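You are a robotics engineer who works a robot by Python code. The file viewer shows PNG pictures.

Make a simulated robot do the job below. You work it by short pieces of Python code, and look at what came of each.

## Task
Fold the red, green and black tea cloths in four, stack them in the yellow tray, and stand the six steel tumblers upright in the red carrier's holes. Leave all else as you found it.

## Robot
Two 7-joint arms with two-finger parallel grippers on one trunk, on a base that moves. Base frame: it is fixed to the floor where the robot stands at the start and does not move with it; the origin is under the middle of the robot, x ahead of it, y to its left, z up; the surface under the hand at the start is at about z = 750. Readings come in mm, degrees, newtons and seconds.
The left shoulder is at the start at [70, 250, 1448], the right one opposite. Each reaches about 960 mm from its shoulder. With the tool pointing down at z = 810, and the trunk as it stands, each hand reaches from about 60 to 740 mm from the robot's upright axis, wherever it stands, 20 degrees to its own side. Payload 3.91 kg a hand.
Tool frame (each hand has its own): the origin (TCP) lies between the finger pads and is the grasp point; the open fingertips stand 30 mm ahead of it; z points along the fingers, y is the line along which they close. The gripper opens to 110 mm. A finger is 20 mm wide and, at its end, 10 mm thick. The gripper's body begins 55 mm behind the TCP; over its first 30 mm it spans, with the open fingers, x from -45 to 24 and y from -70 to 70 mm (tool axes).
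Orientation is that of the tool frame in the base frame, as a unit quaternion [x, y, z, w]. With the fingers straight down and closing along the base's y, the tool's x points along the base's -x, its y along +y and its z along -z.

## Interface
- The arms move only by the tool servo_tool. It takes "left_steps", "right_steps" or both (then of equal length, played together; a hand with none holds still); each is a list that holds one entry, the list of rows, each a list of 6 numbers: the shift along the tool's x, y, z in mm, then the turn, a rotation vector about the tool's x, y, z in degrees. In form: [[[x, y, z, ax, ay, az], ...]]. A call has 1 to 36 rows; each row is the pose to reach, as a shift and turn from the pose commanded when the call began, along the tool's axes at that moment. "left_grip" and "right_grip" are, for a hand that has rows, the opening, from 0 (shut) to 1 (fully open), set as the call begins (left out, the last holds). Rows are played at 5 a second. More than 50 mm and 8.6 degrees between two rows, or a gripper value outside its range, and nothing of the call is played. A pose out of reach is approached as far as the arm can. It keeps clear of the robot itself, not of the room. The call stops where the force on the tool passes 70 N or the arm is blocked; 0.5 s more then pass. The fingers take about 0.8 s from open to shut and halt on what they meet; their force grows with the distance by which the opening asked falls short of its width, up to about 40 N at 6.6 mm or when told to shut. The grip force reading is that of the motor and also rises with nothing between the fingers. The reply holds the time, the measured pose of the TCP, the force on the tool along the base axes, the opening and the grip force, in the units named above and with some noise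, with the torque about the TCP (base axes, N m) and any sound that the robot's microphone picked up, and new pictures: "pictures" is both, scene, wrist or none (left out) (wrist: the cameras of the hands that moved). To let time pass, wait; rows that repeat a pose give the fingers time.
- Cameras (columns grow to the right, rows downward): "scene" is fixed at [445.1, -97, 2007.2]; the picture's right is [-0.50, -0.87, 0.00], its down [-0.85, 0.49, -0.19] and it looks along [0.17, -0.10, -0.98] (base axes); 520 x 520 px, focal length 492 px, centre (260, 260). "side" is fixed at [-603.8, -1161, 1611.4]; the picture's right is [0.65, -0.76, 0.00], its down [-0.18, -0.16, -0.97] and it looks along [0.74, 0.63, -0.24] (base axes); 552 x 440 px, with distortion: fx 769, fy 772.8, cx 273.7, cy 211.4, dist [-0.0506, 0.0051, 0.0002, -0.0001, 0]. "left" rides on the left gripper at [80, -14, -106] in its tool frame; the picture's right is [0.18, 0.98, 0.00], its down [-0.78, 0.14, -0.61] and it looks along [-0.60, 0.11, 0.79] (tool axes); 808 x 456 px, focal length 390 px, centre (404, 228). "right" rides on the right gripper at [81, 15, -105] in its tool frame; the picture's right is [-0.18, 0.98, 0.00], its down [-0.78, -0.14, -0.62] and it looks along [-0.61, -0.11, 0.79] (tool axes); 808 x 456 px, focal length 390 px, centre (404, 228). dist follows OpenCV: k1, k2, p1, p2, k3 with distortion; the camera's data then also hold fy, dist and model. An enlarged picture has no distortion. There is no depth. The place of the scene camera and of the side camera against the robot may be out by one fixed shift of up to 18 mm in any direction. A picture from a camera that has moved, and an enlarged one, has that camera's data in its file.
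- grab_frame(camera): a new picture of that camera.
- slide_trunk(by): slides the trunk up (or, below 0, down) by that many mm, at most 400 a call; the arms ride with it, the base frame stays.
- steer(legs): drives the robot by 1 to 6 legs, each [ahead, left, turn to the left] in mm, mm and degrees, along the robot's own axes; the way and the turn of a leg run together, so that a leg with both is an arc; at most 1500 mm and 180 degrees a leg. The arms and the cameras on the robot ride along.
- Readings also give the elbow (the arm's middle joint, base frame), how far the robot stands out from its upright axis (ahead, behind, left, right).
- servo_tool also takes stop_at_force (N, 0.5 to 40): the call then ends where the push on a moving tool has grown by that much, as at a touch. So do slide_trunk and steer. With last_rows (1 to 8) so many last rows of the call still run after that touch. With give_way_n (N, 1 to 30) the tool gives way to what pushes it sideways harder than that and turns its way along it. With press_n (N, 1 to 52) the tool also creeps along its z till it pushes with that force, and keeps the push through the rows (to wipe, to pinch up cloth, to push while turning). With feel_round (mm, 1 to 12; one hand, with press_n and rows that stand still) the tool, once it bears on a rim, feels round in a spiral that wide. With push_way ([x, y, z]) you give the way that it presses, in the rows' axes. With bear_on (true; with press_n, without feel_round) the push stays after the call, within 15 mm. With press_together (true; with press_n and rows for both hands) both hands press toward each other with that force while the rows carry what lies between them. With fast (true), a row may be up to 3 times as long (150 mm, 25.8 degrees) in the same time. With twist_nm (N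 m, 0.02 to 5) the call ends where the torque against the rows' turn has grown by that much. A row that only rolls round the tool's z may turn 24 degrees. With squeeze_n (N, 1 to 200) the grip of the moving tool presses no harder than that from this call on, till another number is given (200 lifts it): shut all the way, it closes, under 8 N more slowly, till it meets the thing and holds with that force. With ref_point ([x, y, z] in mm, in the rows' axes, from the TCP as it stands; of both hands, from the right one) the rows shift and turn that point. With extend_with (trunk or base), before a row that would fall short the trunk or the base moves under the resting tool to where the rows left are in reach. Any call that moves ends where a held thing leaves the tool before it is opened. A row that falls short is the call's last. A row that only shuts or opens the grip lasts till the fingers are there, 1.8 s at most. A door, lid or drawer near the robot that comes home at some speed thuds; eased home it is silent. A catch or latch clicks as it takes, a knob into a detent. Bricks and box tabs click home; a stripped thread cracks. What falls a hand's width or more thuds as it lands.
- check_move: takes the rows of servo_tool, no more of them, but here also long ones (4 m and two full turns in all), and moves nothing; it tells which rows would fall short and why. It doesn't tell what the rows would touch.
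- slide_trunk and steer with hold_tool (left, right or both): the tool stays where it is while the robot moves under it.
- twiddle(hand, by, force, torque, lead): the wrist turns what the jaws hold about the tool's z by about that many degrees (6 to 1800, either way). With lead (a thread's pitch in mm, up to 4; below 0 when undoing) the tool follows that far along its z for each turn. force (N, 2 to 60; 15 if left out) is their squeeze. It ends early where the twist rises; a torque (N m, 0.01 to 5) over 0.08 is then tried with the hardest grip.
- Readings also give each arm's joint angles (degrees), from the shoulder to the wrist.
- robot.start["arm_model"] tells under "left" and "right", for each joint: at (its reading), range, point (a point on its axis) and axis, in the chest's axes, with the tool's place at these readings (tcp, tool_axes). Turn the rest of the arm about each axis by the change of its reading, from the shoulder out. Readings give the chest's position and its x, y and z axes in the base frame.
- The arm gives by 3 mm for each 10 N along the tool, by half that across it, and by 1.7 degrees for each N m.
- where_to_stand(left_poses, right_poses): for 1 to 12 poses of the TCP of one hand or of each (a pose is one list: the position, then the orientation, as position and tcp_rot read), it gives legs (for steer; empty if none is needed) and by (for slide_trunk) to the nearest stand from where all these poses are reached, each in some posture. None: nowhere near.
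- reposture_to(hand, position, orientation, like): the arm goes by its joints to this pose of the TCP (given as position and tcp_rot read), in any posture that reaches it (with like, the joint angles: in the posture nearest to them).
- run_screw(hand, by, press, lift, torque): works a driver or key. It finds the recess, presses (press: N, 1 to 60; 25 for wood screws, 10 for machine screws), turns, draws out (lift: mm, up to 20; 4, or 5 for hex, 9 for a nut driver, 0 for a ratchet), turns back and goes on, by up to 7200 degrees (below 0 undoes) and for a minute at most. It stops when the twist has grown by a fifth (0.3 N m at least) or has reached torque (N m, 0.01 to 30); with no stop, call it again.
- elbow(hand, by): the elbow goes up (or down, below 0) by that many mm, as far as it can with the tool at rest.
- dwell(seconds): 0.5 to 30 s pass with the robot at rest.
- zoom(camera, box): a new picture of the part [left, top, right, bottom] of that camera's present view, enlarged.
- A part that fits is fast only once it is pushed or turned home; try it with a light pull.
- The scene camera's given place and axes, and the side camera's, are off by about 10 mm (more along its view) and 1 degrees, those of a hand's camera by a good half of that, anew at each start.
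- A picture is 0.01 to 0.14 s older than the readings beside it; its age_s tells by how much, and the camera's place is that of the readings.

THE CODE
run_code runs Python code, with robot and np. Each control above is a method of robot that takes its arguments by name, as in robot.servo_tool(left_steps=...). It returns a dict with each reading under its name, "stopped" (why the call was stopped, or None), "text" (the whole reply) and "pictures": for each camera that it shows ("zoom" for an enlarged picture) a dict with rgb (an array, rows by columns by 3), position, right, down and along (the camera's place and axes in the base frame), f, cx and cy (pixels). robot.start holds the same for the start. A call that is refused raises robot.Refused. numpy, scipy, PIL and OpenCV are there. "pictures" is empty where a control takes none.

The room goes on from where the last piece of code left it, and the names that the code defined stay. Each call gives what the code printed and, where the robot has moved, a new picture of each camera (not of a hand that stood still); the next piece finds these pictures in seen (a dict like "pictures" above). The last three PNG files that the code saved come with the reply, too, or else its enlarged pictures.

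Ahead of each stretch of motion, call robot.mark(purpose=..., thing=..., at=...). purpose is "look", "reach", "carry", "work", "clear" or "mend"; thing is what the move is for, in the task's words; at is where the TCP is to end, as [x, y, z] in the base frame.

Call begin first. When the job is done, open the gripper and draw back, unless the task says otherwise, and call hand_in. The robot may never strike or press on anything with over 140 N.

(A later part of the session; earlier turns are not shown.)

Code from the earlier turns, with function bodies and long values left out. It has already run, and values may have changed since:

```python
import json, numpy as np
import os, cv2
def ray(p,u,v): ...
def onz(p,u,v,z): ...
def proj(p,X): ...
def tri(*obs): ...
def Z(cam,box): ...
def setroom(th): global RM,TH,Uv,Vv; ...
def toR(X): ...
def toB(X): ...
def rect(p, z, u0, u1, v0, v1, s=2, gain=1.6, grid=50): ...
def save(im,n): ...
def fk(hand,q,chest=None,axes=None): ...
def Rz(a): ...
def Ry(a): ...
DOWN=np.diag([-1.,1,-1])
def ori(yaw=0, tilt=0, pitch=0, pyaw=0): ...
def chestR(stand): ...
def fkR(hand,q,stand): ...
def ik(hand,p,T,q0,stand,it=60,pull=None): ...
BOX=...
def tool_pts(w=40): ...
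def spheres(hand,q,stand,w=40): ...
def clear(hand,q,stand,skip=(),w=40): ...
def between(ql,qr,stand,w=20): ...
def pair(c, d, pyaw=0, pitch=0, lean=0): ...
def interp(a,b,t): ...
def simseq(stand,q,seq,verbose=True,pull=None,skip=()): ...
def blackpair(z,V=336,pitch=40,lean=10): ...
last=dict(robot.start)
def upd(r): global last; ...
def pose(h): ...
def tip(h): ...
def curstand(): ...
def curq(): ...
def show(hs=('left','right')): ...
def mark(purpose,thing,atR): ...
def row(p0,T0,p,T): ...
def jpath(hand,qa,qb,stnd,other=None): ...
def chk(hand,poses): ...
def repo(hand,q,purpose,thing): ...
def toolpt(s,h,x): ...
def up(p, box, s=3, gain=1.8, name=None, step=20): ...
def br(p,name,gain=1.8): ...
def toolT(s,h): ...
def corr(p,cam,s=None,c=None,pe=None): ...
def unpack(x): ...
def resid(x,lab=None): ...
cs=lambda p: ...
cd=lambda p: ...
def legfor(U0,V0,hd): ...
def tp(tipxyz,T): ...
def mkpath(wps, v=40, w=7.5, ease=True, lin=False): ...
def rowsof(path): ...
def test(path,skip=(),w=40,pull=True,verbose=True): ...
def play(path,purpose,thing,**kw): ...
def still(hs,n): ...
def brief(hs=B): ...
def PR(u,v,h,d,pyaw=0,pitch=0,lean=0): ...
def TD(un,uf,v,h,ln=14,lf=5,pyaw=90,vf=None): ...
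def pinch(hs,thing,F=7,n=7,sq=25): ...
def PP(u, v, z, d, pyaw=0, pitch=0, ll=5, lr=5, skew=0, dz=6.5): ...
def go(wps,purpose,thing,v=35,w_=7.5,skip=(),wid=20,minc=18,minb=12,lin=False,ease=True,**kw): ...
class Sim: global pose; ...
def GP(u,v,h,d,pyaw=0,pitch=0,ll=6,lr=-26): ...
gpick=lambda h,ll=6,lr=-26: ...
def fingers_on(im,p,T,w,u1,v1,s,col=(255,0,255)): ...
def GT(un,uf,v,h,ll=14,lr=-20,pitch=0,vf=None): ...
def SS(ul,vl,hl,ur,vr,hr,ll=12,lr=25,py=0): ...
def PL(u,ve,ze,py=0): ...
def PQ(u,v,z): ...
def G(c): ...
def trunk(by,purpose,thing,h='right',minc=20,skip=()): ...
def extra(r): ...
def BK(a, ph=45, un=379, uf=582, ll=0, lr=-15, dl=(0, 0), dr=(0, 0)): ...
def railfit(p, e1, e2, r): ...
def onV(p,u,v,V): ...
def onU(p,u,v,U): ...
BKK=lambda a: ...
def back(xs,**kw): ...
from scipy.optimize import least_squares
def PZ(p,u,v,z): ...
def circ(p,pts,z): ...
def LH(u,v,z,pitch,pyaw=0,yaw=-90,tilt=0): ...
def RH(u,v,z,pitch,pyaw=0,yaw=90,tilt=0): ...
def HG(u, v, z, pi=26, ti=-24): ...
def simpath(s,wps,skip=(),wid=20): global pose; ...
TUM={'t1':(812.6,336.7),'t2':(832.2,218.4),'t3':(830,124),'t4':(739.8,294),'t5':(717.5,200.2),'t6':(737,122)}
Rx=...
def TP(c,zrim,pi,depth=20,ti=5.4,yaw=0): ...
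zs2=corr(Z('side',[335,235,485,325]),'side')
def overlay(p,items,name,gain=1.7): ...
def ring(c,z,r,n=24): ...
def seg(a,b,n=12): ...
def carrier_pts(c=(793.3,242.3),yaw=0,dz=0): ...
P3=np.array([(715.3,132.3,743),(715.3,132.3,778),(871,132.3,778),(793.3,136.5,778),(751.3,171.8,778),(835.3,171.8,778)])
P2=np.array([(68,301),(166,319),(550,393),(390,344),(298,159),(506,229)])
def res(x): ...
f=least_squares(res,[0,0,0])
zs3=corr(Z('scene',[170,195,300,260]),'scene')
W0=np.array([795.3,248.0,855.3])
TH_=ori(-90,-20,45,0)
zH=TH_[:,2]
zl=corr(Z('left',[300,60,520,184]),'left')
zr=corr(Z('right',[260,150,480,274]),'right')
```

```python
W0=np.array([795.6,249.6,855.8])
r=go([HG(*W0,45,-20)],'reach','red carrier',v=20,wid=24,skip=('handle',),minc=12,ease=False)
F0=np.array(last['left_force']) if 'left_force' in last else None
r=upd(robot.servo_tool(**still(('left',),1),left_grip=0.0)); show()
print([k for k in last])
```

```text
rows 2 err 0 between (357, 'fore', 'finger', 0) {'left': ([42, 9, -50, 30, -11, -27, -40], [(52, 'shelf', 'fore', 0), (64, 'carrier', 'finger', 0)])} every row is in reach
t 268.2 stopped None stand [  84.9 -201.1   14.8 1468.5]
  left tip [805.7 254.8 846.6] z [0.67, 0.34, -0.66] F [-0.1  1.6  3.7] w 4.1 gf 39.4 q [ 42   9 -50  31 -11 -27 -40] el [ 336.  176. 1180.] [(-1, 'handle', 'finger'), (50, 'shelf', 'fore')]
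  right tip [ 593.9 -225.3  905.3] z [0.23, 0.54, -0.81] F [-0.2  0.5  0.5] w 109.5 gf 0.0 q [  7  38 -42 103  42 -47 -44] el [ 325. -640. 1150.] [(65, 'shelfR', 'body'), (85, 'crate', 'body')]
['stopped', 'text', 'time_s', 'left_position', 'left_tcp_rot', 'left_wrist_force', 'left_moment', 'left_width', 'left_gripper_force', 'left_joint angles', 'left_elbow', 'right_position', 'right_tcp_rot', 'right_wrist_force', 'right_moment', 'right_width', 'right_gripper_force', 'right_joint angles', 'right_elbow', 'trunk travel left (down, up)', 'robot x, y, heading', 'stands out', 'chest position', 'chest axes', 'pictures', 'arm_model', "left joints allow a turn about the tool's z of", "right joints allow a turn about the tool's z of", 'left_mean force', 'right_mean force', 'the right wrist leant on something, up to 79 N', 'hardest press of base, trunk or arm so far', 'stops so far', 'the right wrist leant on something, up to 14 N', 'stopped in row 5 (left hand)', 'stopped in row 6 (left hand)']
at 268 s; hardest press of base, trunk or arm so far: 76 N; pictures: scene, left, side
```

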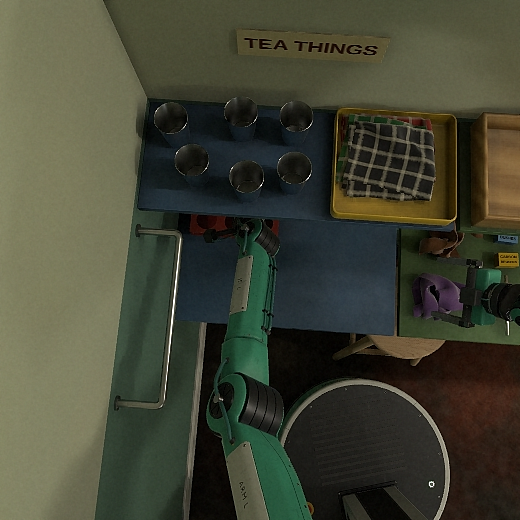

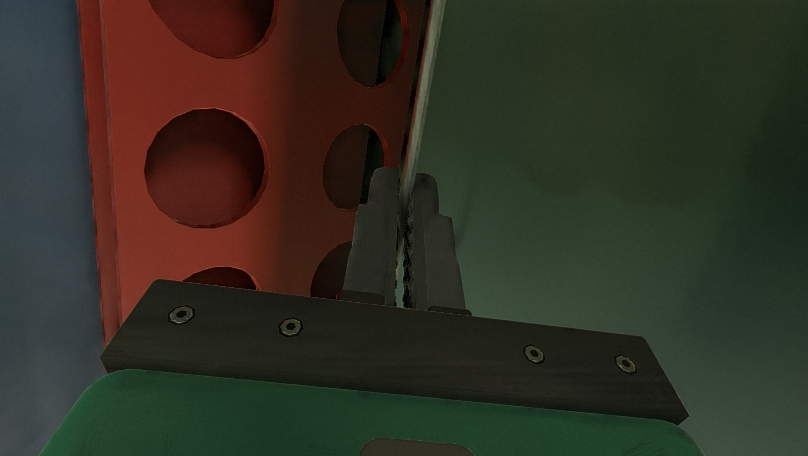

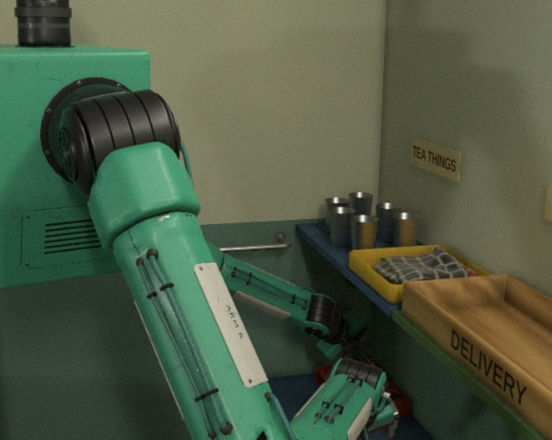

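```python
GRIP0=pose('left')
r=go([HG(*(W0+[-4,-2,15]),45,-20)],'carry','red carrier',v=6,wid=5,skip=('handle','carrier'),minc=12,ease=False,stop_at_force=20)
show()
zr=corr(Z('right',[260,150,480,274]),'right'); br(zr,'b.png',1.9)
```

```text
rows 3 err 0 between (364, 'fore', 'finger', 0) {'left': ([40, 12, -50, 38, -8, -31, -42], [(45, 'shelf', 'fore', 2), (70, 'back', 'finger', 2)])} every row is in reach
t 269.9 stopped None stand [  85.7 -200.3   14.8 1468.5]
  left tip [800.6 251.8 861.8] z [0.67, 0.34, -0.66] F [-0.2  1.1 -2. ] w 4.1 gf 40.2 q [ 40  12 -50  40  -8 -32 -42] el [ 318.  192. 1173.] [(4, 'handle', 'finger'), (43, 'shelf', 'fore')]
  right tip [ 594.3 -224.9  905.2] z [0.23, 0.54, -0.81] F [0.4 0.5 0.7] w 109.5 gf 0.2 q [  7  38 -42 103  42 -47 -44] el [ 325. -640. 1150.] [(64, 'shelfR', 'body'), (85, 'crate', 'body')]
at 270 s; hardest press of base, trunk or arm so far: 76 N; pictures: scene, left, side, b.png
```

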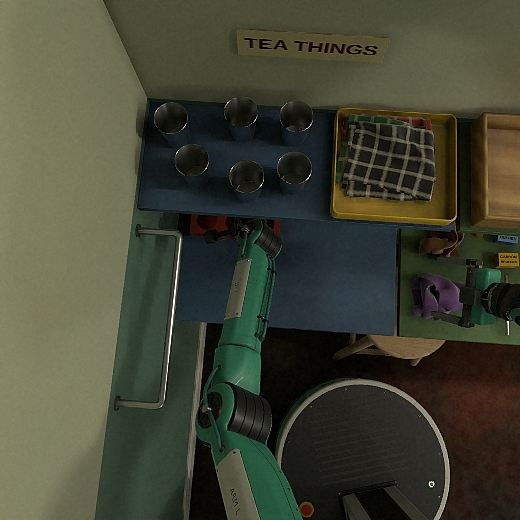

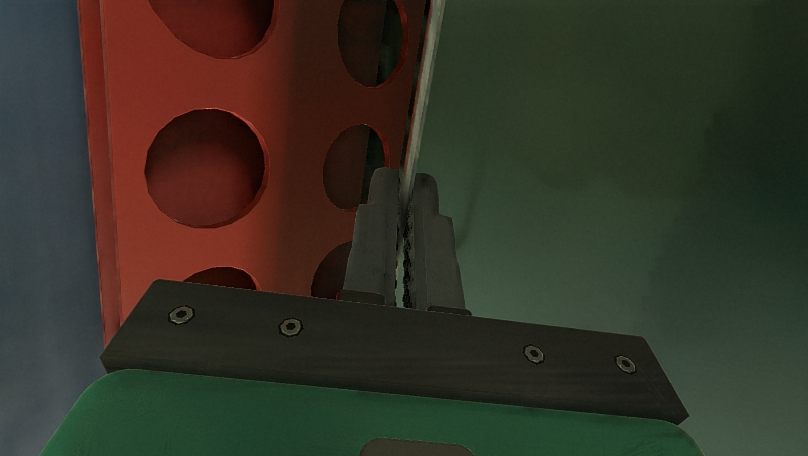

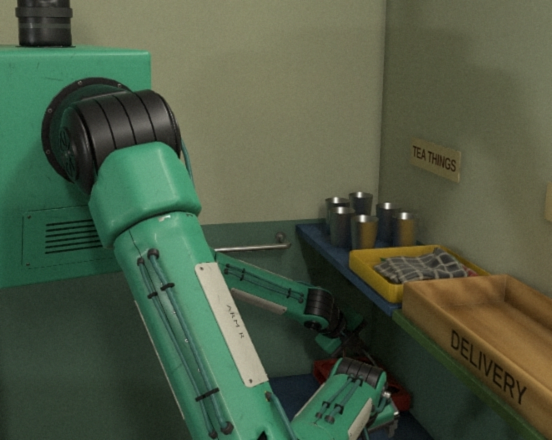

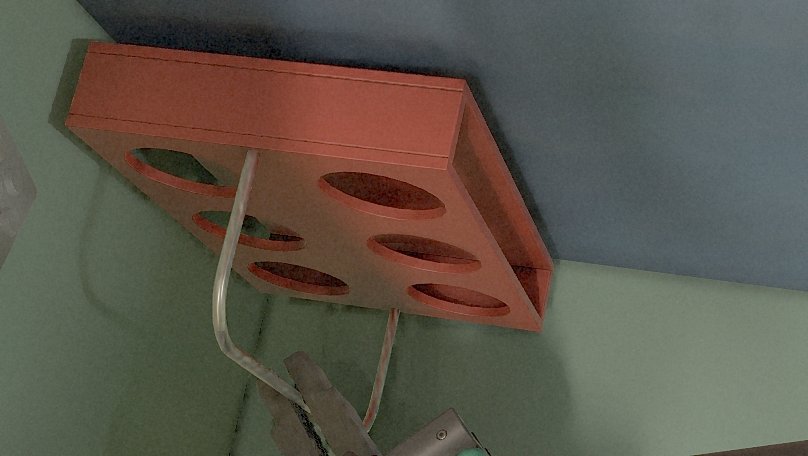

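```python
W1=np.array([592.,68.,855.8])
sk2=('handle','carrier')
r=go([HG(720,185,873,45,-20),HG(*(W1+[12,10,15]),45,-20),HG(*(W1+[0,0,7]),45,-20)],'carry','red carrier',v=30,wid=5,skip=sk2,minc=15)
if r and not r['stopped']:
    r=go([HG(*(W1+[0,0,-6]),45,-20)],'carry','red carrier',v=3,wid=5,skip=sk2,minc=15,ease=False,stop_at_force=3.5)
show(); print((tip('left')-14*zH).round(1))
```

```text
rows 11 err 0 between (195, 'fore', 'body', 10) {'left': ([13, 18, -54, 84, -27, -60, -30], [(51, 'shelf', 'fore', 0), (64, 'rail', 'upper', 0)])} every row is in reach
rows 5 err 0 between (193, 'fore', 'body', 0) {'left': ([13, 17, -54, 81, -28, -59, -28], [(98, 'table', 'body', 4), (141, 'rail', 'fore', 4)])} every row is in reach
STOPPED stopped in row 5 (left hand): the force on the tool changed by as much as was asked; the commanded pose now lies on the row's line, as far along as the tool got
   stopped in row 5 (left hand) : the force on the tool changed by as much as was asked; the commanded pose now lies on the row's line, as far along as the tool got
t 274.3 stopped stopped in row 5 (left hand): the force on the tool changed by as much as was asked; the commanded pose now lies on the row's line, as far along as the tool got stand [  84.2 -200.9   14.8 1468.2]
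  left tip [601.8  71.7 846.6] z [0.66, 0.34, -0.67] F [0.  1.9 0.5] w 4.1 gf 40.0 q [ 13  18 -54  83 -28 -60 -29] el [ 152.  186. 1095.] [(107, 'table', 'body'), (140, 'rail', 'fore')]
  right tip [ 594.6 -225.2  905. ] z [0.23, 0.54, -0.81] F [-0.1  0.7  0.7] w 109.5 gf 0.0 q [  7  38 -42 103  42 -47 -44] el [ 326. -640. 1150.] [(66, 'shelfR', 'body'), (87, 'crate', 'body')]
[592.5  66.9 855.9]
at 274 s; hardest press of base, trunk or arm so far: 76 N; pictures: scene, left, side
```

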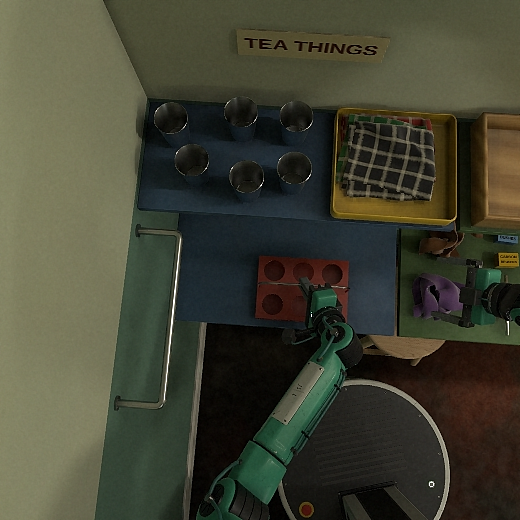

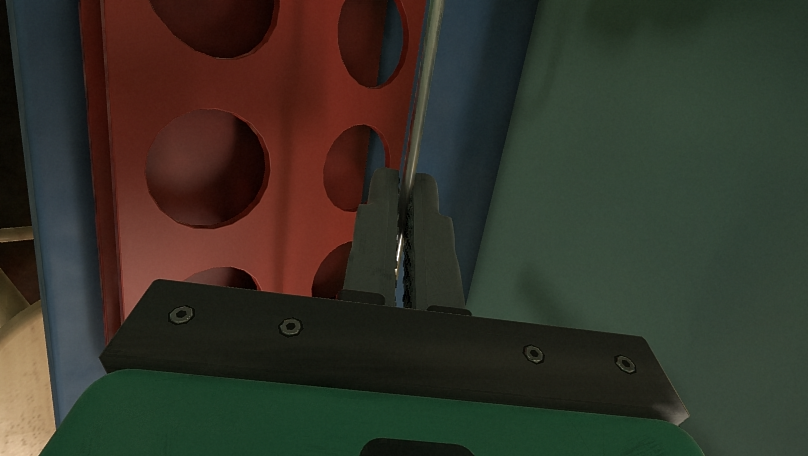

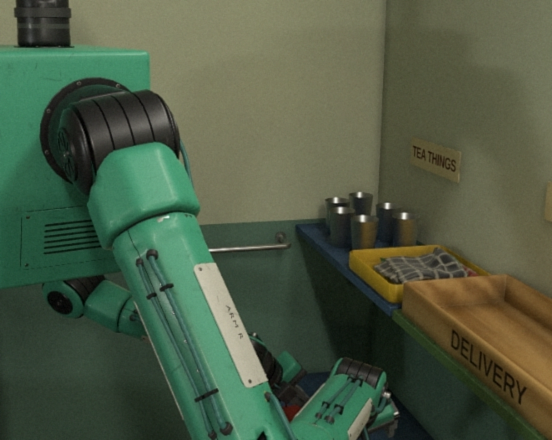

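```python
GRIP1=pose('left'); W1=tip('left')-14*zH
def fitrim(c,z=1206,r=28.5,pic=None):
    u,v=proj(G('scene'),toB([c[0],c[1],z])); b=[int(u-24),int(v-24),int(u+24),int(v+24)]
    p=corr(Z('scene',b),'scene'); g=cv2.GaussianBlur(p['rgb'].astype(np.float32).mean(2),(0,0),1.5); g=g-cv2.GaussianBlur(g,(0,0),5)
    from scipy.ndimage import map_coordinates
    def sc(x):
        q=proj(p,toB(ring(x[:2],z,x[2],120))); return -np.mean(np.clip(map_coordinates(g,[q[:,1]-.5,q[:,0]-.5],order=1),-8,12))
    best=min((sc([c[0]+a,c[1]+b_,r_]),c[0]+a,c[1]+b_,r_) for a in np.arange(-4,4.1,.33) for b_ in np.arange(-4,4.1,.33) for r_ in(28.0,28.4))
    return np.round(best,1)
for k in TUM:
    f=fitrim(TUM[k]); print(k,f); TUM[k]=(f[1],f[2])
PI,YW=28,4
def pickpath(k,off,start=None):
    c=np.array(TUM[k])+off[:2]; vm=min(c[1],220)
    return [TP((585,(vm+70)/2),1060,PI+6,yaw=YW),TP((640,vm),1222,PI+9,yaw=YW),TP(c-[22,0],1206+off[2]+42,PI+3,yaw=YW)]
OFFS=np.array([1,3,5.])
s=Sim(); w=[HG(*(W1-36*zH),45,-20)]+pickpath('t6',OFFS)
print(simpath(s,w,skip=sk2,wid=24),s.q['left'].round())
print(simpath(s,[TP(np.array(TUM['t6'])+OFFS[:2],1211,PI,yaw=YW)],skip=sk2+('tumblers',),wid=24),s.q['left'].round())
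```

```text
t1 [-11.9 812.2 336.3  28.4]
t2 [-11.5 831.8 218.4  28.4]
t3 [-10.2 830.3 123.6  28.4]
t4 [-12.  739.4 294.   28.4]
t5 [-11.7 717.1 200.2  28.4]
t6 [-11.6 737.6 121.6  28.4]
([(18, 'tumblers', 'finger', 18), (49, 'trayL', 'finger', 16), (50, 'shelf', 'finger', 15)], (9, 'l', 6, 19), 0) [  38.   -5.  -14.   99.   -3. -106.    1.]
([(37, 'trayL', 'finger', 1), (63, 'shelf', 'finger', 1), (65, 'trayF', 'finger', 1)], (11, 'l', 6, 0), 0) [  38.   -5.  -14.   92.   -3. -102.    2.]
at 274 s; hardest press of base, trunk or arm so far: 76 N; pictures: 414_zoom.png, 416_zoom.png, 418_zoom.png
```

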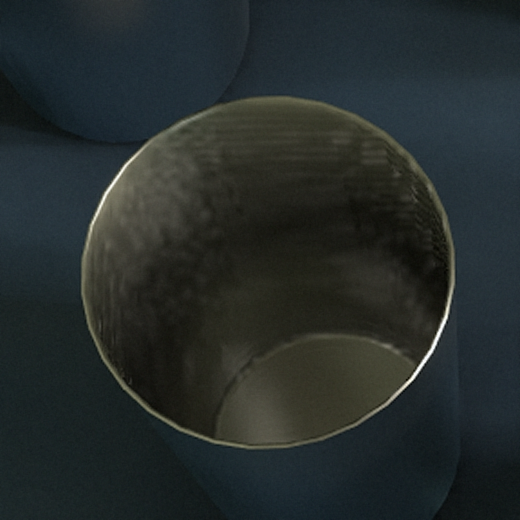

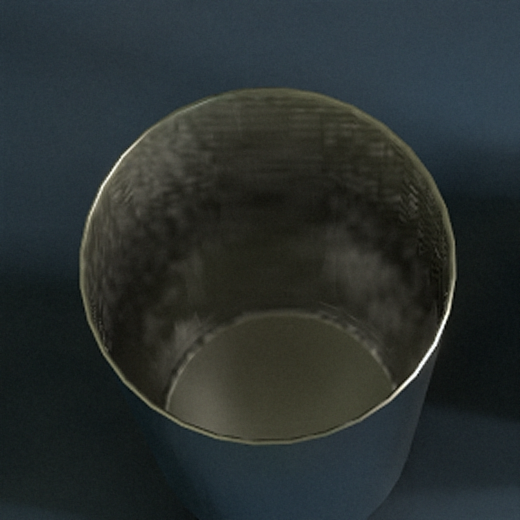

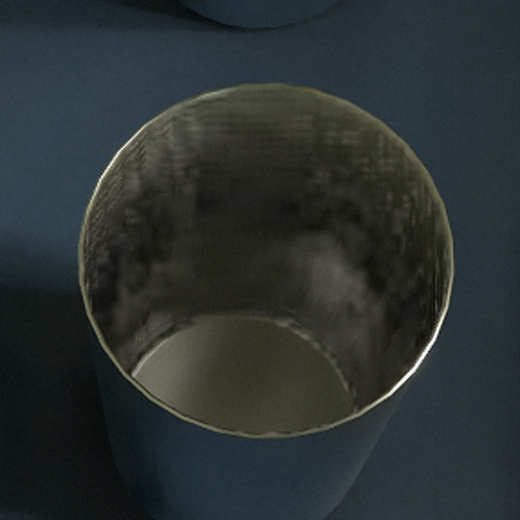

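```python
BOX['carrier']=((510,-52,743),(670,172,779)); BOX['handle']=((586,-46,743),(594,168,856))
mark('clear','red carrier',pose('left')[0]-36*zH)
r=upd(robot.servo_tool(**still(('left',),1),left_grip=0.22))
r=go(w,'reach','steel tumbler',v=42,w_=8,wid=24,skip=('handle',),minc=12)
show()
def rimview(name='a.png'):
    return corr(Z('left',[284,60,524,195]),'left')
zl=rimview(); c=np.array(TUM['t6'])+OFFS[:2]
overlay(zl,[(ring(c,1206+OFFS[2],28.4,36),(0,255,255)),(ring(c,1127+OFFS[2],21,24),(255,255,0))],'a.png',1.5)
zk=corr(Z('scene',[245,235,360,335]),'scene'); br(zk,'b.png',1.6)
```

```text
rows 20 err 0 between (190, 'body', 'body', 5) {'left': ([38, -5, -14, 99, -2, -106, 1], [(19, 'tumblers', 'finger', 17), (59, 'trayF', 'finger', 17)])} every row is in reach
t 279.9 stopped None stand [  85.3 -201.5   14.9 1468.1]
  left tip [ 722.4   98.1 1234.3] z [0.51, 0.12, -0.85] F [-0.1  0.9  0.4] w 24.1 gf 0.1 q [  37   -5  -14  100   -2 -107    1] el [ 342.   88. 1164.] [(30, 'tumblers', 'finger'), (75, 'trayL', 'finger')]
  right tip [ 594.2 -225.4  905.3] z [0.23, 0.54, -0.81] F [0.2 0.4 0.4] w 109.5 gf 0.1 q [  7  38 -42 103  42 -47 -44] el [ 325. -640. 1150.] [(64, 'shelfR', 'body'), (85, 'crate', 'body')]
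at 280 s; hardest press of base, trunk or arm so far: 76 N; pictures: scene, left, side, a.png, b.png
```

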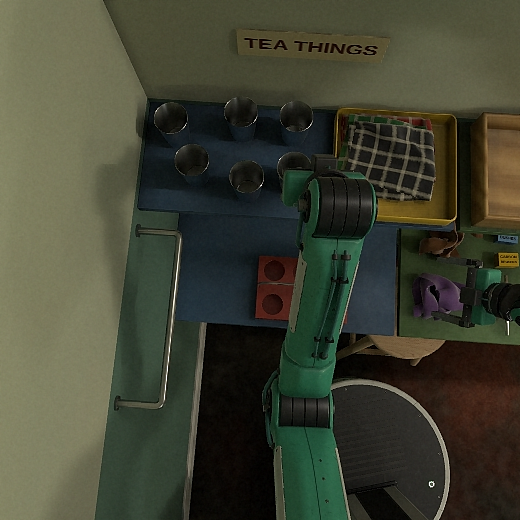

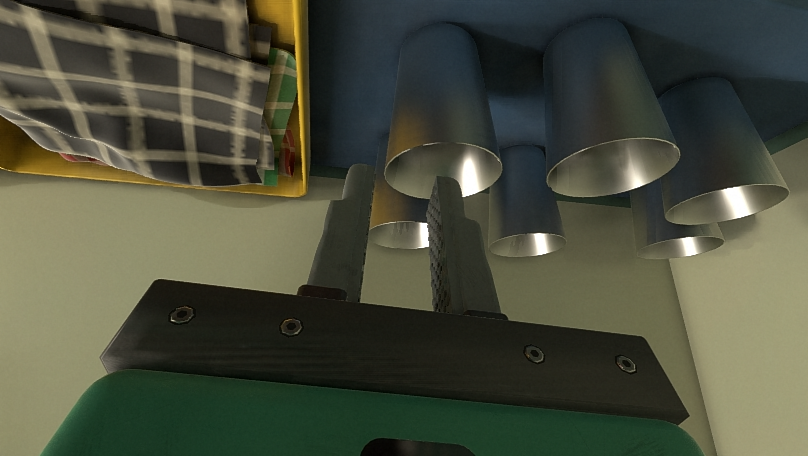

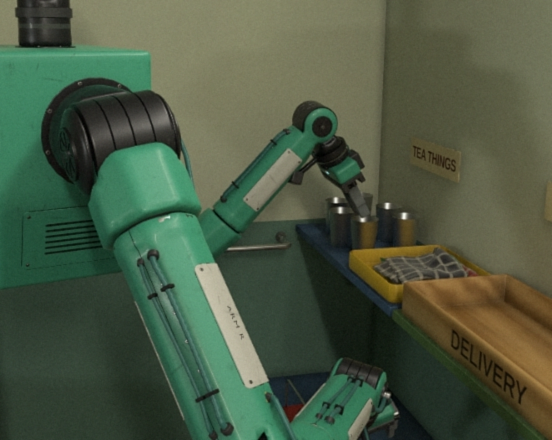

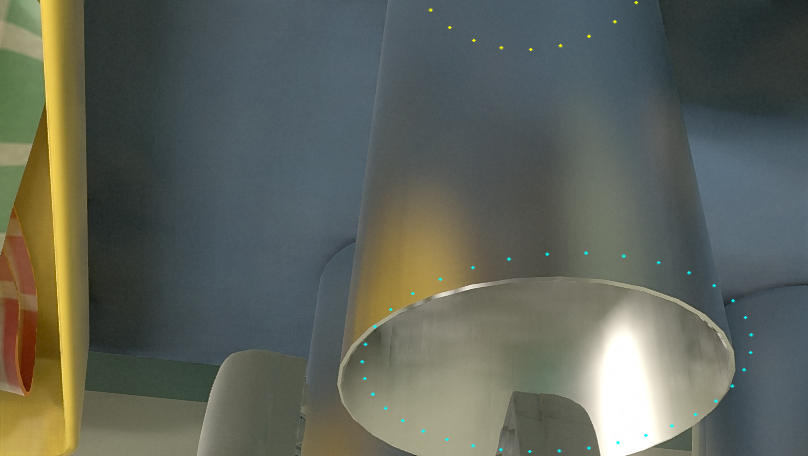

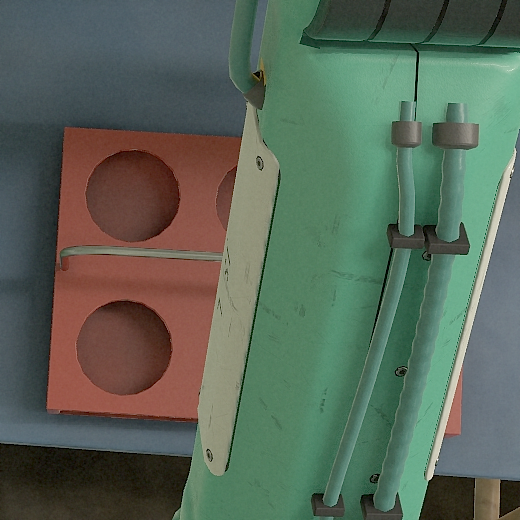

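```python
pl=G('left')
def rimres(p,c,z,pts,r=28.4):
    q=proj(p,toB(ring(c,z,r,720))); sc=390/p['f']
    out=[]
    for u in pts:
        d=np.linalg.norm(q-u,axis=1); i=d.argmin(); t=q[(i+1)%720]-q[i-1]; t/=np.linalg.norm(t); out.append(np.cross(np.r_[t,0],np.r_[u-q[i],0])[2]*sc)
    return np.array(out)
obs=[(zl,'t6',[(338,385),(735,362),(550,277),(430,293),(660,293),(375,436),(690,418)]),(pl,'t5',[(546.5,180),(680.5,152),(630,138.5),(595,196.5)]),(pl,'t4',[(664,213),(789,192),(750,184),(700,223.5)]),(pl,'t2',[(488,248),(566,241),(528,233),(528,256.5)]),(pl,'t3',[(370,236),(400,221),(405,248.5)])]
def fitoff(obs,x0):
    f=least_squares(lambda x:np.concatenate([rimres(p,np.array(TUM[k])+x[:2],1206+x[2],np.array(pts,float)) for p,k,pts in obs]),x0,diff_step=1e-3,x_scale=1); return f.x.round(1),f.fun.round(1)
print(fitoff(obs,OFFS)); print(fitoff(obs[:1],OFFS)); print(fitoff(obs[:2],OFFS))
def fingerpts(h='left'):
    p,T=pose(h); w=last[h+'_width']; L=[]
    for s in(-1,1):
        for y in(w/2,w/2+10): L+=[seg((-10,s*y,30),(10,s*y,30),5),seg((10,s*y,0),(10,s*y,30),6)]
    return np.vstack(L)@T.T+p
z2=corr(Z('left',[320,130,500,232]),'left'); overlay(z2,[(fingerpts(),(255,0,255))],'a.png',1.5)
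```

```text
(array([2.5, 0.3, 7.5]), array([ 1.3,  1.1, -1.1,  0.4, -0.8,  1.2, -1.2,  1.3,  2.1, -1.4,  0.9,
        2.3,  1.1,  0.1, -0.4,  1. , -0.3,  0.9, -0.5, -3.4,  0.7, -0.7]))
(array([ 1.2, -0.5,  8.6]), array([ 0.1,  1.3, -0.8,  0.3, -0.4,  0.2, -1.5]))
(array([ 1.1, -0.6,  8.7]), array([-0.2,  1.4, -0.6,  0.4, -0.1, -0.1, -1.6,  1.4,  0.6, -0.9,  0. ]))
at 280 s; hardest press of base, trunk or arm so far: 76 N; pictures: a.png
```

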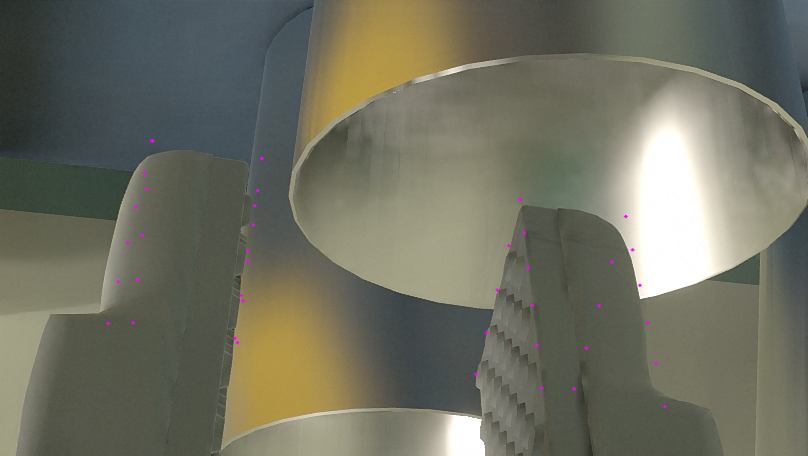

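```python
def TP(c,zrim,pi,depth=20,ti=5.4,yaw=0,lean=0):
    # lean: extra forward lean of hand and tumbler together about the rim's centre
    T=Rx(ti)@Ry(-pi)@DOWN
    t=np.array([0,-26.2,0])+Rx(ti)@np.array([0,0,-depth])+np.array([0.5*(depth+10*np.sin(np.radians(pi)))*np.tan(np.radians(pi)),0,0])
    A=Rz(yaw)@Ry(-lean)
    return {'left':tp(np.array([c[0],c[1],zrim])+A@t,A@T)}
OFFS=np.array([1.2,0.2,8.3])
c=np.array(TUM['t6'])+OFFS[:2]
r=go([TP(c,1206+OFFS[2],PI,yaw=YW)],'reach','steel tumbler',v=18,wid=24,skip=('tumblers',),minc=12)
brief() if 'brief' in globals() else None
z0=corr(Z('left',[284,60,564,218]),'left'); br(z0,'a.png',1.4)
print(fitoff.__name__)
```

```text
rows 4 err 0 between (340, 'upper', 'body', 2) {'left': ([38, -5, -14, 92, -3, -102, 2], [(39, 'trayL', 'finger', 3), (66, 'shelf', 'finger', 3)])} every row is in reach
   l tip[ 747.6   98.3 1193.2] F[-0.1  0.9  0.2] w24.1 gf0.1 | r tip[ 594.4 -225.3  905.1] F[0.2 0.5 0.5] w109.5 gf0.0 None
fitoff
at 281 s; hardest press of base, trunk or arm so far: 76 N; pictures: scene, left, side, a.png
```

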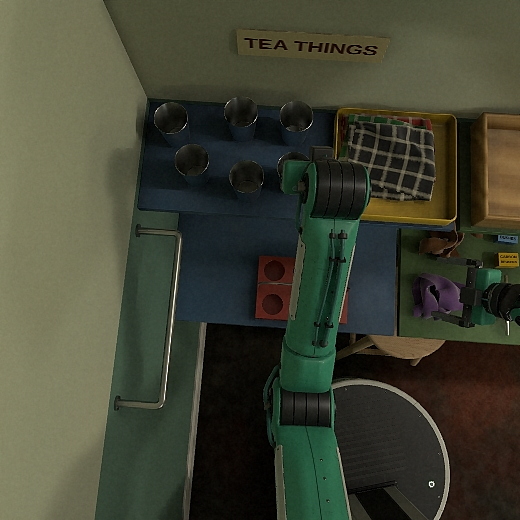

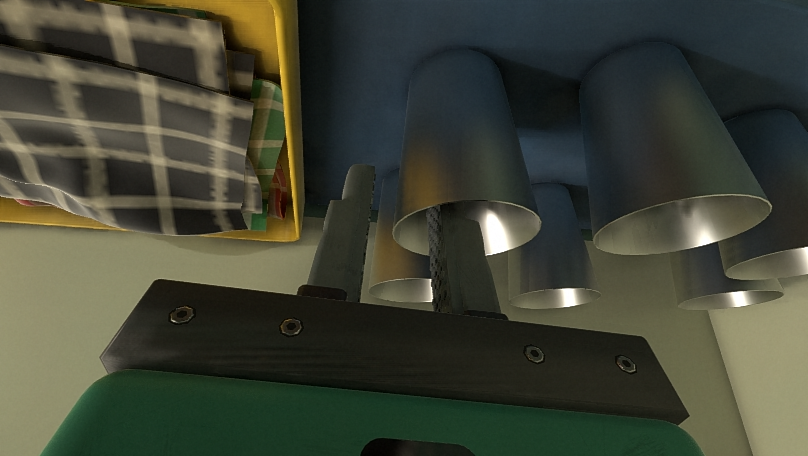

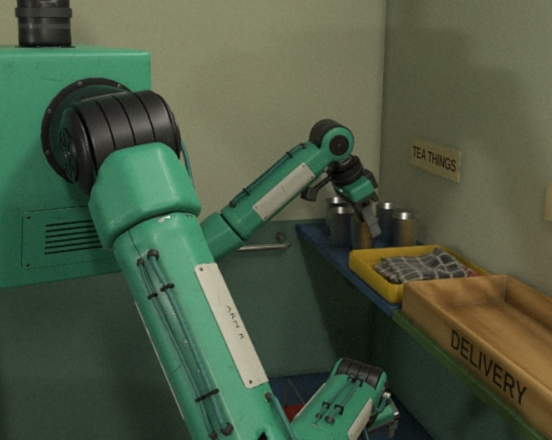

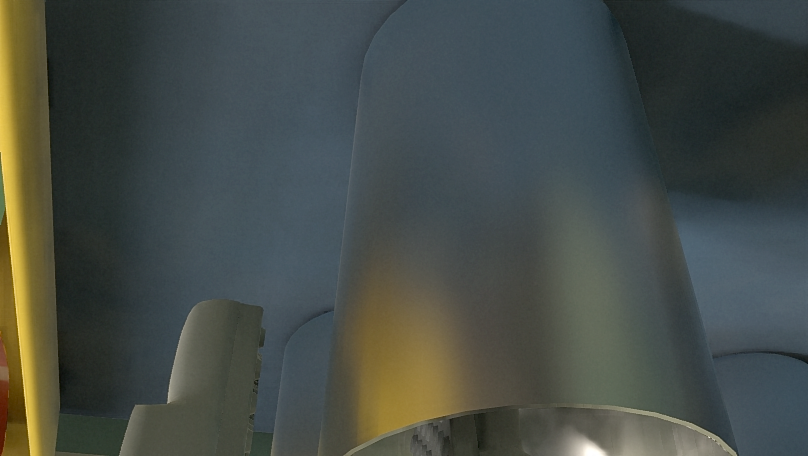

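```python
BX=[250,30,660,262]
zb=corr(Z('left',BX),'left')
r=upd(robot.servo_tool(**still(('left',),1),left_grip=0.0,squeeze_n=25)); brief()
za=corr(Z('left',BX),'left')
it=[(ring(c,1206+OFFS[2],28.4,36),(0,255,255)),(ring(c,1127+OFFS[2],21,24),(255,255,0))]
overlay(zb,it,'a.png',1.5); overlay(za,it,'b.png',1.5)
zz=Z('side',[325,185,405,260]); br(zz,'c.png',1.4)
```

```text
l tip[ 747.7   97.8 1194.4] F[-0.2  0.7  2.7] w7.1 gf28.9 | r tip[ 594.5 -225.6  905.1] F[0.4 0.4 0.6] w109.5 gf0.0 None
at 282 s; hardest press of base, trunk or arm so far: 76 N; pictures: scene, left, side, a.png, b.png, c.png
```

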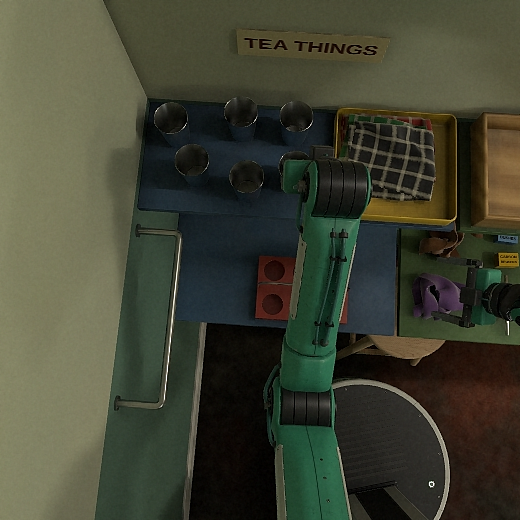

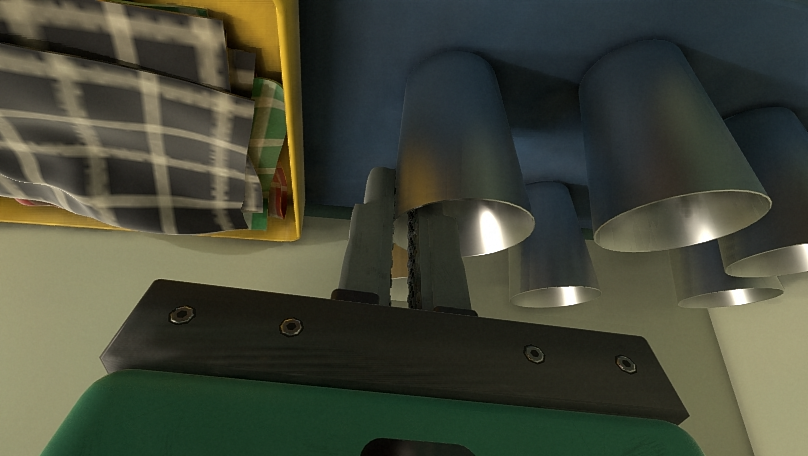

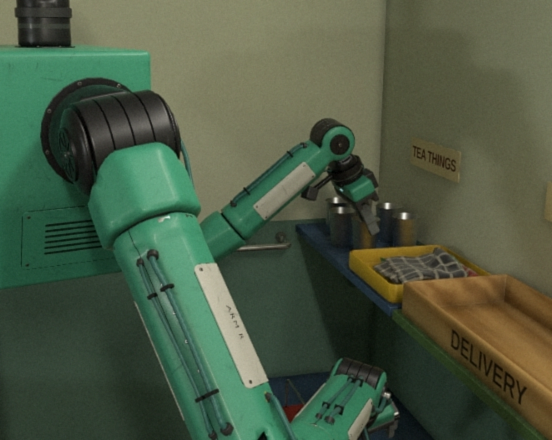

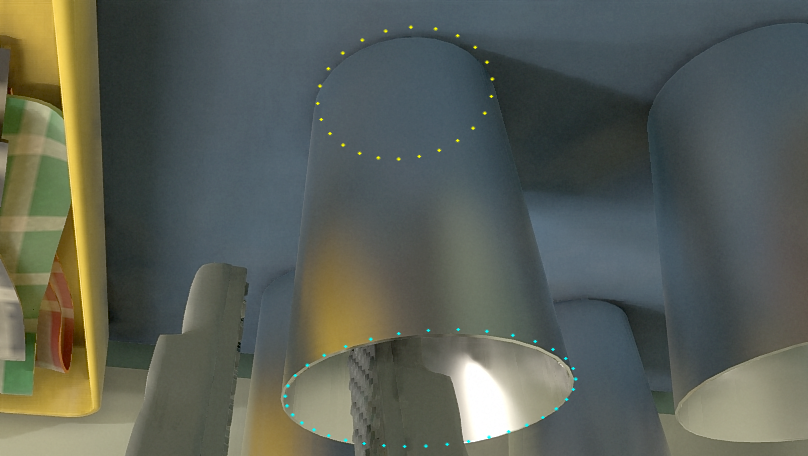

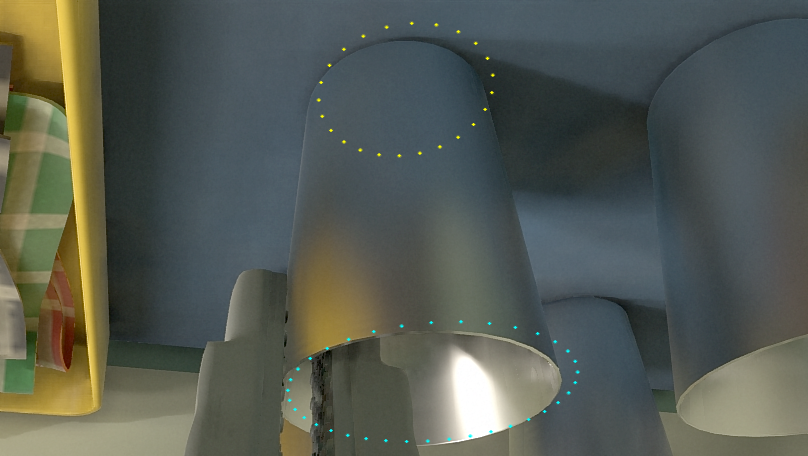

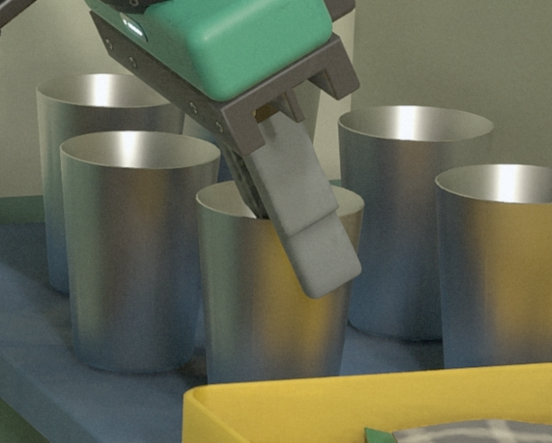

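```python
hBL=circ(zk,[(86,195),(180,196),(134,150),(132,241.5)],778)[0]; hFL=circ(zk,[(77,347),(172,348),(126,300),(123,395.5)],778)[0]; print(hBL,hFL)
print([PZ(zk,*uv,778).round(1) for uv in[(64,127),(47,409),(461,431)]])
_tool_pts=tool_pts; HELD=None
def spheres(hand,q,stand,w=40):
    tcp,T,pts,axs=fkR(hand,q,stand); L=tool_pts(w)
    S=[np.c_[L[:,:3]@T.T+tcp,L[:,3]]]; n=['finger']*20+['body']*45+['flange']*2+['cam']*2
    for a,b,r0,r1,nm in((pts[5],pts[3],45,58,'fore'),(pts[3],pts[1],62,68,'upper')):
        t=np.linspace(0,1,9)[:,None]; S.append(np.c_[a+(b-a)*t,r0+(r1-r0)*t]); n+=[nm]*9
    if HELD is not None and hand=='left':
        S.append(np.c_[HELD@T.T+tcp,np.zeros(len(HELD))]); n+=['cup']*len(HELD)
    return np.vstack(S),n
def nominal_held():
    p,T=TP((0,0),0,PI)['left']; X=np.vstack([ring((2,-2),-d,28.5-7.5*d/79,12) for d in(0,26,53,79)]); return (X-p)@T
HELD=nominal_held()
def carrypath(k,hole,zr):
    c=np.array(TUM[k])+OFFS[:2]; vm=min(c[1],200)
    w=[TP(c-[7,0],1206+OFFS[2]+17,PI,yaw=YW,lean=1)]
    w+=[TP((650,(c[1]+vm)/2),1206+OFFS[2]+22,PI,yaw=YW,lean=5),TP((605,(2*vm+hole[1])/3),1180,PI,yaw=YW,lean=5)]
    w+=[TP((min(hole[0],615),hole[1]),1020,PI,yaw=YW,lean=2),TP(hole,950,PI,yaw=YW),TP(hole,zr,PI,yaw=YW)]
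    return w
hole=hBL[:2]+[-1,4]
s=Sim(); w=carrypath('t6',hole,878); print(simpath(s,w,skip=('tumblers',),wid=8),s.q['left'].round())
```

```text
[632.5 135.4  51.3] [548.8 134.6  51.7]
[array([668.1, 175.9, 778. ]), array([512.8, 174.1, 778. ]), array([516.7, -49.3, 778. ])]
([(14, 'handle', 'cup', 12), (20, 'carrier', 'cup', 12), (25, 'shelf', 'cup', 3)], (7, 'l', 6, 2), 0) [ 10.   1. -15.  80.  -4. -61.   4.]
at 282 s; hardest press of base, trunk or arm so far: 76 N; pictures: none, as the robot has not moved
```

```python
r=go(w,'carry','steel tumbler',v=40,wid=8,skip=('tumblers',),minc=10)
show()
zl=corr(Z('left',[290,0,610,270]),'left'); br(zl,'a.png',1.6)
pr=G('right'); br(pr,'b.png',1.8)
```

```text
rows 14 err 0 between (253, 'body', 'finger', 13) {'left': ([10, 1, -15, 80, -4, -61, 4], [(14, 'handle', 'cup', 13), (20, 'carrier', 'cup', 13)])} every row is in reach
t 285.5 stopped None stand [  84.8 -201.3   14.8 1468.1]
  left tip [641.1 114.  856.6] z [0.47, 0.12, -0.88] F [-0.2  0.6 -0.4] w 7.1 gf 27.8 q [ 10   1 -15  80  -4 -61   4] el [ 166.   84. 1077.] [(16, 'handle', 'cup'), (22, 'carrier', 'cup')]
  right tip [ 594.6 -225.3  905. ] z [0.23, 0.54, -0.81] F [0.4 0.4 0.3] w 109.5 gf 0.1 q [  7  38 -42 103  42 -47 -44] el [ 326. -639. 1150.] [(64, 'shelfR', 'body'), (86, 'crate', 'body')]
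at 286 s; hardest press of base, trunk or arm so far: 76 N; pictures: scene, left, side, a.png, b.png
```

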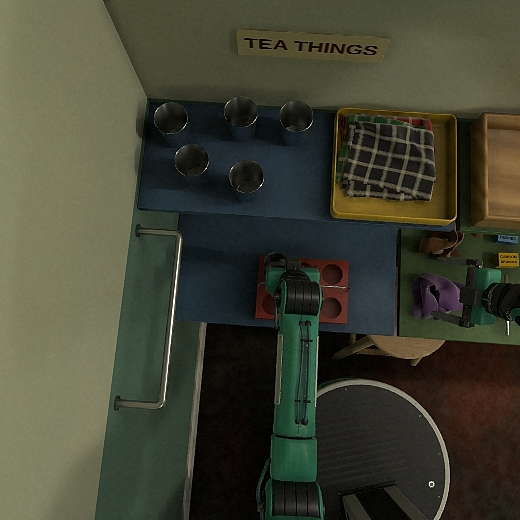

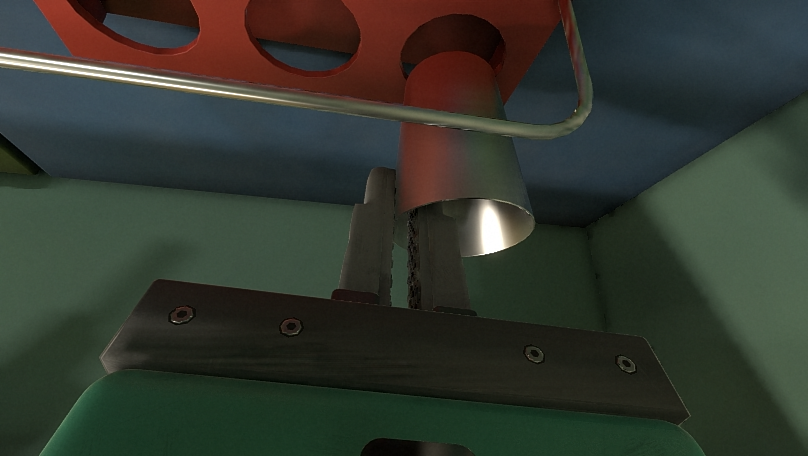

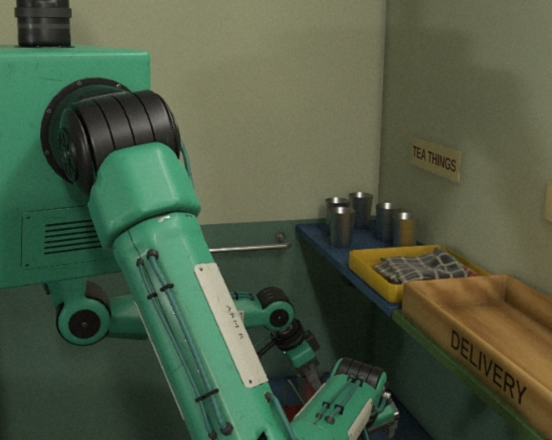

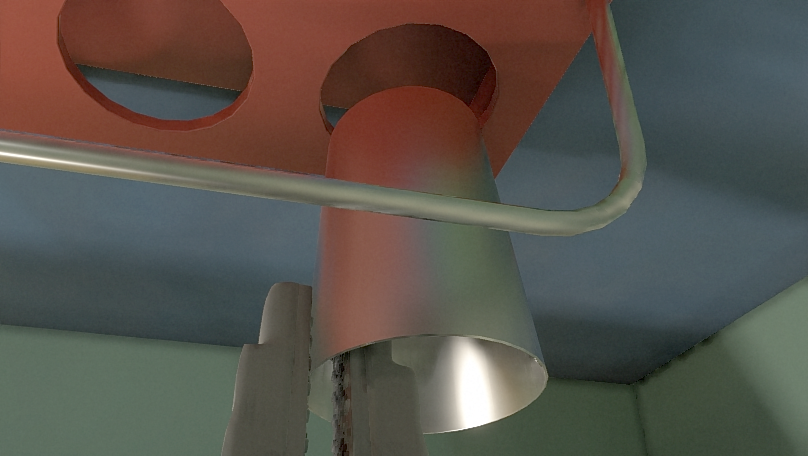

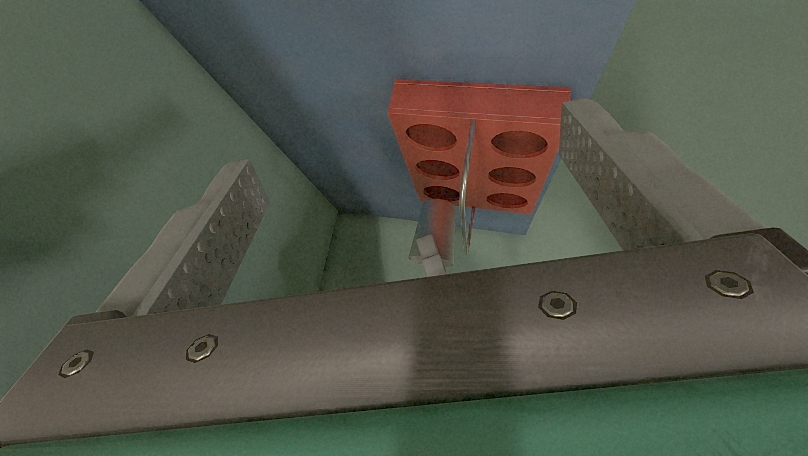

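```python
zr=corr(Z('right',[340,140,570,270]),'right'); br(zr,'b.png',1.9)
zr2=corr(Z('right',[370,180,520,265]),'right'); br(zr2,'c.png',2.1)
```

```text
at 286 s; hardest press of base, trunk or arm so far: 76 N; pictures: b.png, c.png
```

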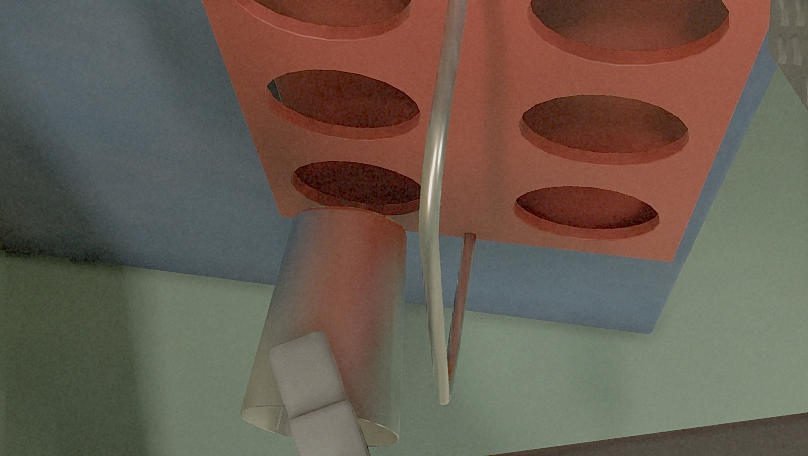

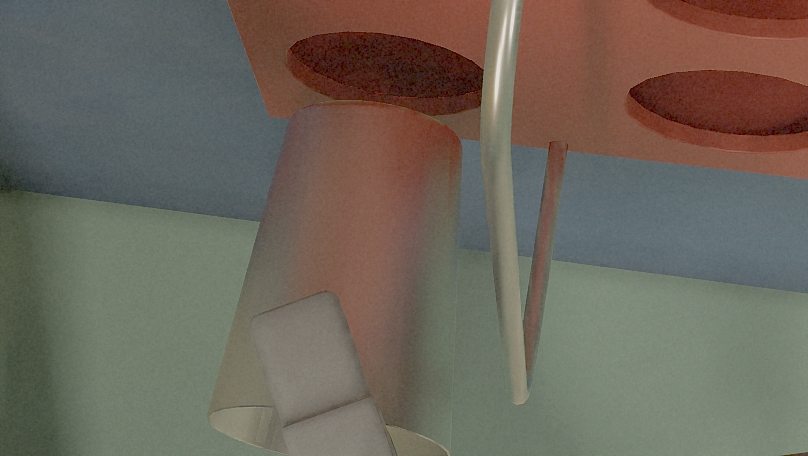

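```python
def cpts(X,C): return np.array(X,float)@Rz(C[3]).T+C[:3]   # carrier frame (origin: middle of top plate) -> room
HOLE={a+b:(u,v) for a,u in(('B',41.9),('F',-41.9)) for b,v in(('L',72.0),('M',0),('R',-72.0))}
def curve_res(q,pts,sc):
    out=[]
    for u in np.array(pts,float):
        d=np.linalg.norm(q-u,axis=1); i=d.argmin(); t=q[(i+1)%len(q)]-q[i-1]; t/=np.linalg.norm(t); out.append((t[0]*(u-q[i])[1]-t[1]*(u-q[i])[0])*sc)
    return out
def cupring(K,d,r,n=360): return ring((0,0),-d,r,n)@(Rx(K[3])@Ry(K[4])).T+K[:3]
def hull_res(q,pts,sc):
    from scipy.spatial import ConvexHull
    E=ConvexHull(q).equations; return list((np.array(pts,float)@E[:,:2].T+E[:,2]).max(1)*sc)
def viewres(p,o,C,K,D,sh=np.zeros(3)):
    sc=390/p['f']; r=[]; P=lambda X:proj(p,toB(X+sh))
    for k,pts in o.items():
        if k in HOLE: r+=curve_res(P(cpts(ring(HOLE[k],0,D[0],360),C)),pts,sc)
        elif k=='rim': r+=curve_res(P(cupring(K,0,28.5)),pts,sc)
        elif k=='hull': r+=hull_res(P(np.vstack([cupring(K,0,28.3,120),cupring(K,D[2],D[1],120)])),pts,sc)
    return r
oL={'BL':[(320,101),(497,72),(420,24),(365,38),(465,35),(333,68),(491,110)],'BM':[(57,22),(254,70),(165,130),(100,107),(225,117)],'rim':[(548,378),(450,335),(500,341),(385,342),(430,433),(500,418)],'hull':[(415,86),(372,96),(455,97),(338,122),(478,122),(322,230),(328,150),(511,236),(530,310),(316,310)]}
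oR={'BL':[(291,176),(340,161),(390,215)],'BM':[(266,86),(420,115),(330,70),(370,138)],'FL':[(514,205),(659,219),(575,186),(595,239)],'FM':[(519,122),(689,134),(600,95),(615,164)],'rim':[(240,416),(399,440),(255,405),(385,446)],'hull':[(325,207),(370,213),(405,234),(292,222),(268,310),(404,300)]}
def tot(x):
    C,K,D,sh=x[:4],x[4:9],x[9:12],x[12:15]
    return np.r_[viewres(zl,oL,C,K,D),viewres(zr,oR,C,K,D,sh),(D-[25.6,21,78])*[1,.5,.3],(x[3]-0.8)*.5,sh*0.01]
x0=np.r_[590,66,783,0.8,634,137,878,0,0,25.6,21,78,0,-8,-10]
f=least_squares(tot,x0,diff_step=None,x_scale=1,jac='3-point'); x=f.x; print('C',x[:4].round(1),'K',x[4:9].round(1),'D',x[9:12].round(1),'sh',x[12:].round(1),'rms',f.fun.std().round(2))
C,K,D,SH=x[:4],x[4:9],x[9:12],x[12:]
print('hole',cpts([(*HOLE['BL'],0)],C).round(1),'base',cupring(K,D[2],0,1).round(1),'rim',K[:3].round(1))
```

```text
C [593.3  65.5 783.3   0.1] K [635.9 137.1 876.1  -0.8  -0.3] D [25.9 21.5 76.6] sh [-10.6  -5.3 -15.3] rms 0.5
hole [[635.  137.6 783.3]] base [[636.3 136.  799.6]] rim [635.9 137.1 876.1]
at 286 s; hardest press of base, trunk or arm so far: 76 N; pictures: none, as the robot has not moved
```

```python
def lower(dxy,depth,thing='steel tumbler',F=3.0,rot=None):
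    p,T=pose('left'); zs=[]; z=0
    while z<depth+5:
        z+= 5 if z<depth-9 else 1.8; zs.append(z)
    path=[(p+np.r_[np.array(dxy)*min(1,z/10),-z],T) for z in zs]
    mark('carry',thing,p+np.r_[dxy,-depth])
    r=upd(robot.servo_tool(**rowsof({'left':path}),stop_at_force=F)); print('went',(pose('left')[0]-p).round(1),r['stopped'] and r['stopped'][:20],'of',len(zs)); return r
r=lower([-1.1,1.3],47.5); show()
zl2=corr(Z('left',[290,0,610,270]),'left'); br(zl2,'a.png',1.6)
zr2=corr(Z('right',[340,140,570,270]),'right'); br(zr2,'b.png',1.9)
```

```text
went [ -1.    1.7 -47.1] stopped in row 14 (l of 15
t 288.9 stopped stopped in row 14 (left hand): the force on the tool changed by as much as was asked; the commanded pose now lies on the row's line, as far along as the tool got stand [  84.7 -201.3   14.8 1468. ]
  left tip [640.  115.7 809.5] z [0.47, 0.11, -0.88] F [0.  1.  0.1] w 7.1 gf 28.4 q [ 10   1 -15  72  -4 -54   5] el [ 172.   83. 1078.] [(0, 'carrier', 'cup'), (9, 'handle', 'finger')]
  right tip [ 594.5 -225.3  905.3] z [0.23, 0.54, -0.81] F [0.6 0.7 0.4] w 109.5 gf 0.1 q [  7  38 -42 103  42 -47 -44] el [ 326. -639. 1150.] [(65, 'shelfR', 'body'), (86, 'crate', 'body')]
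at 289 s; hardest press of base, trunk or arm so far: 76 N; pictures: scene, left, side, a.png, b.png
```

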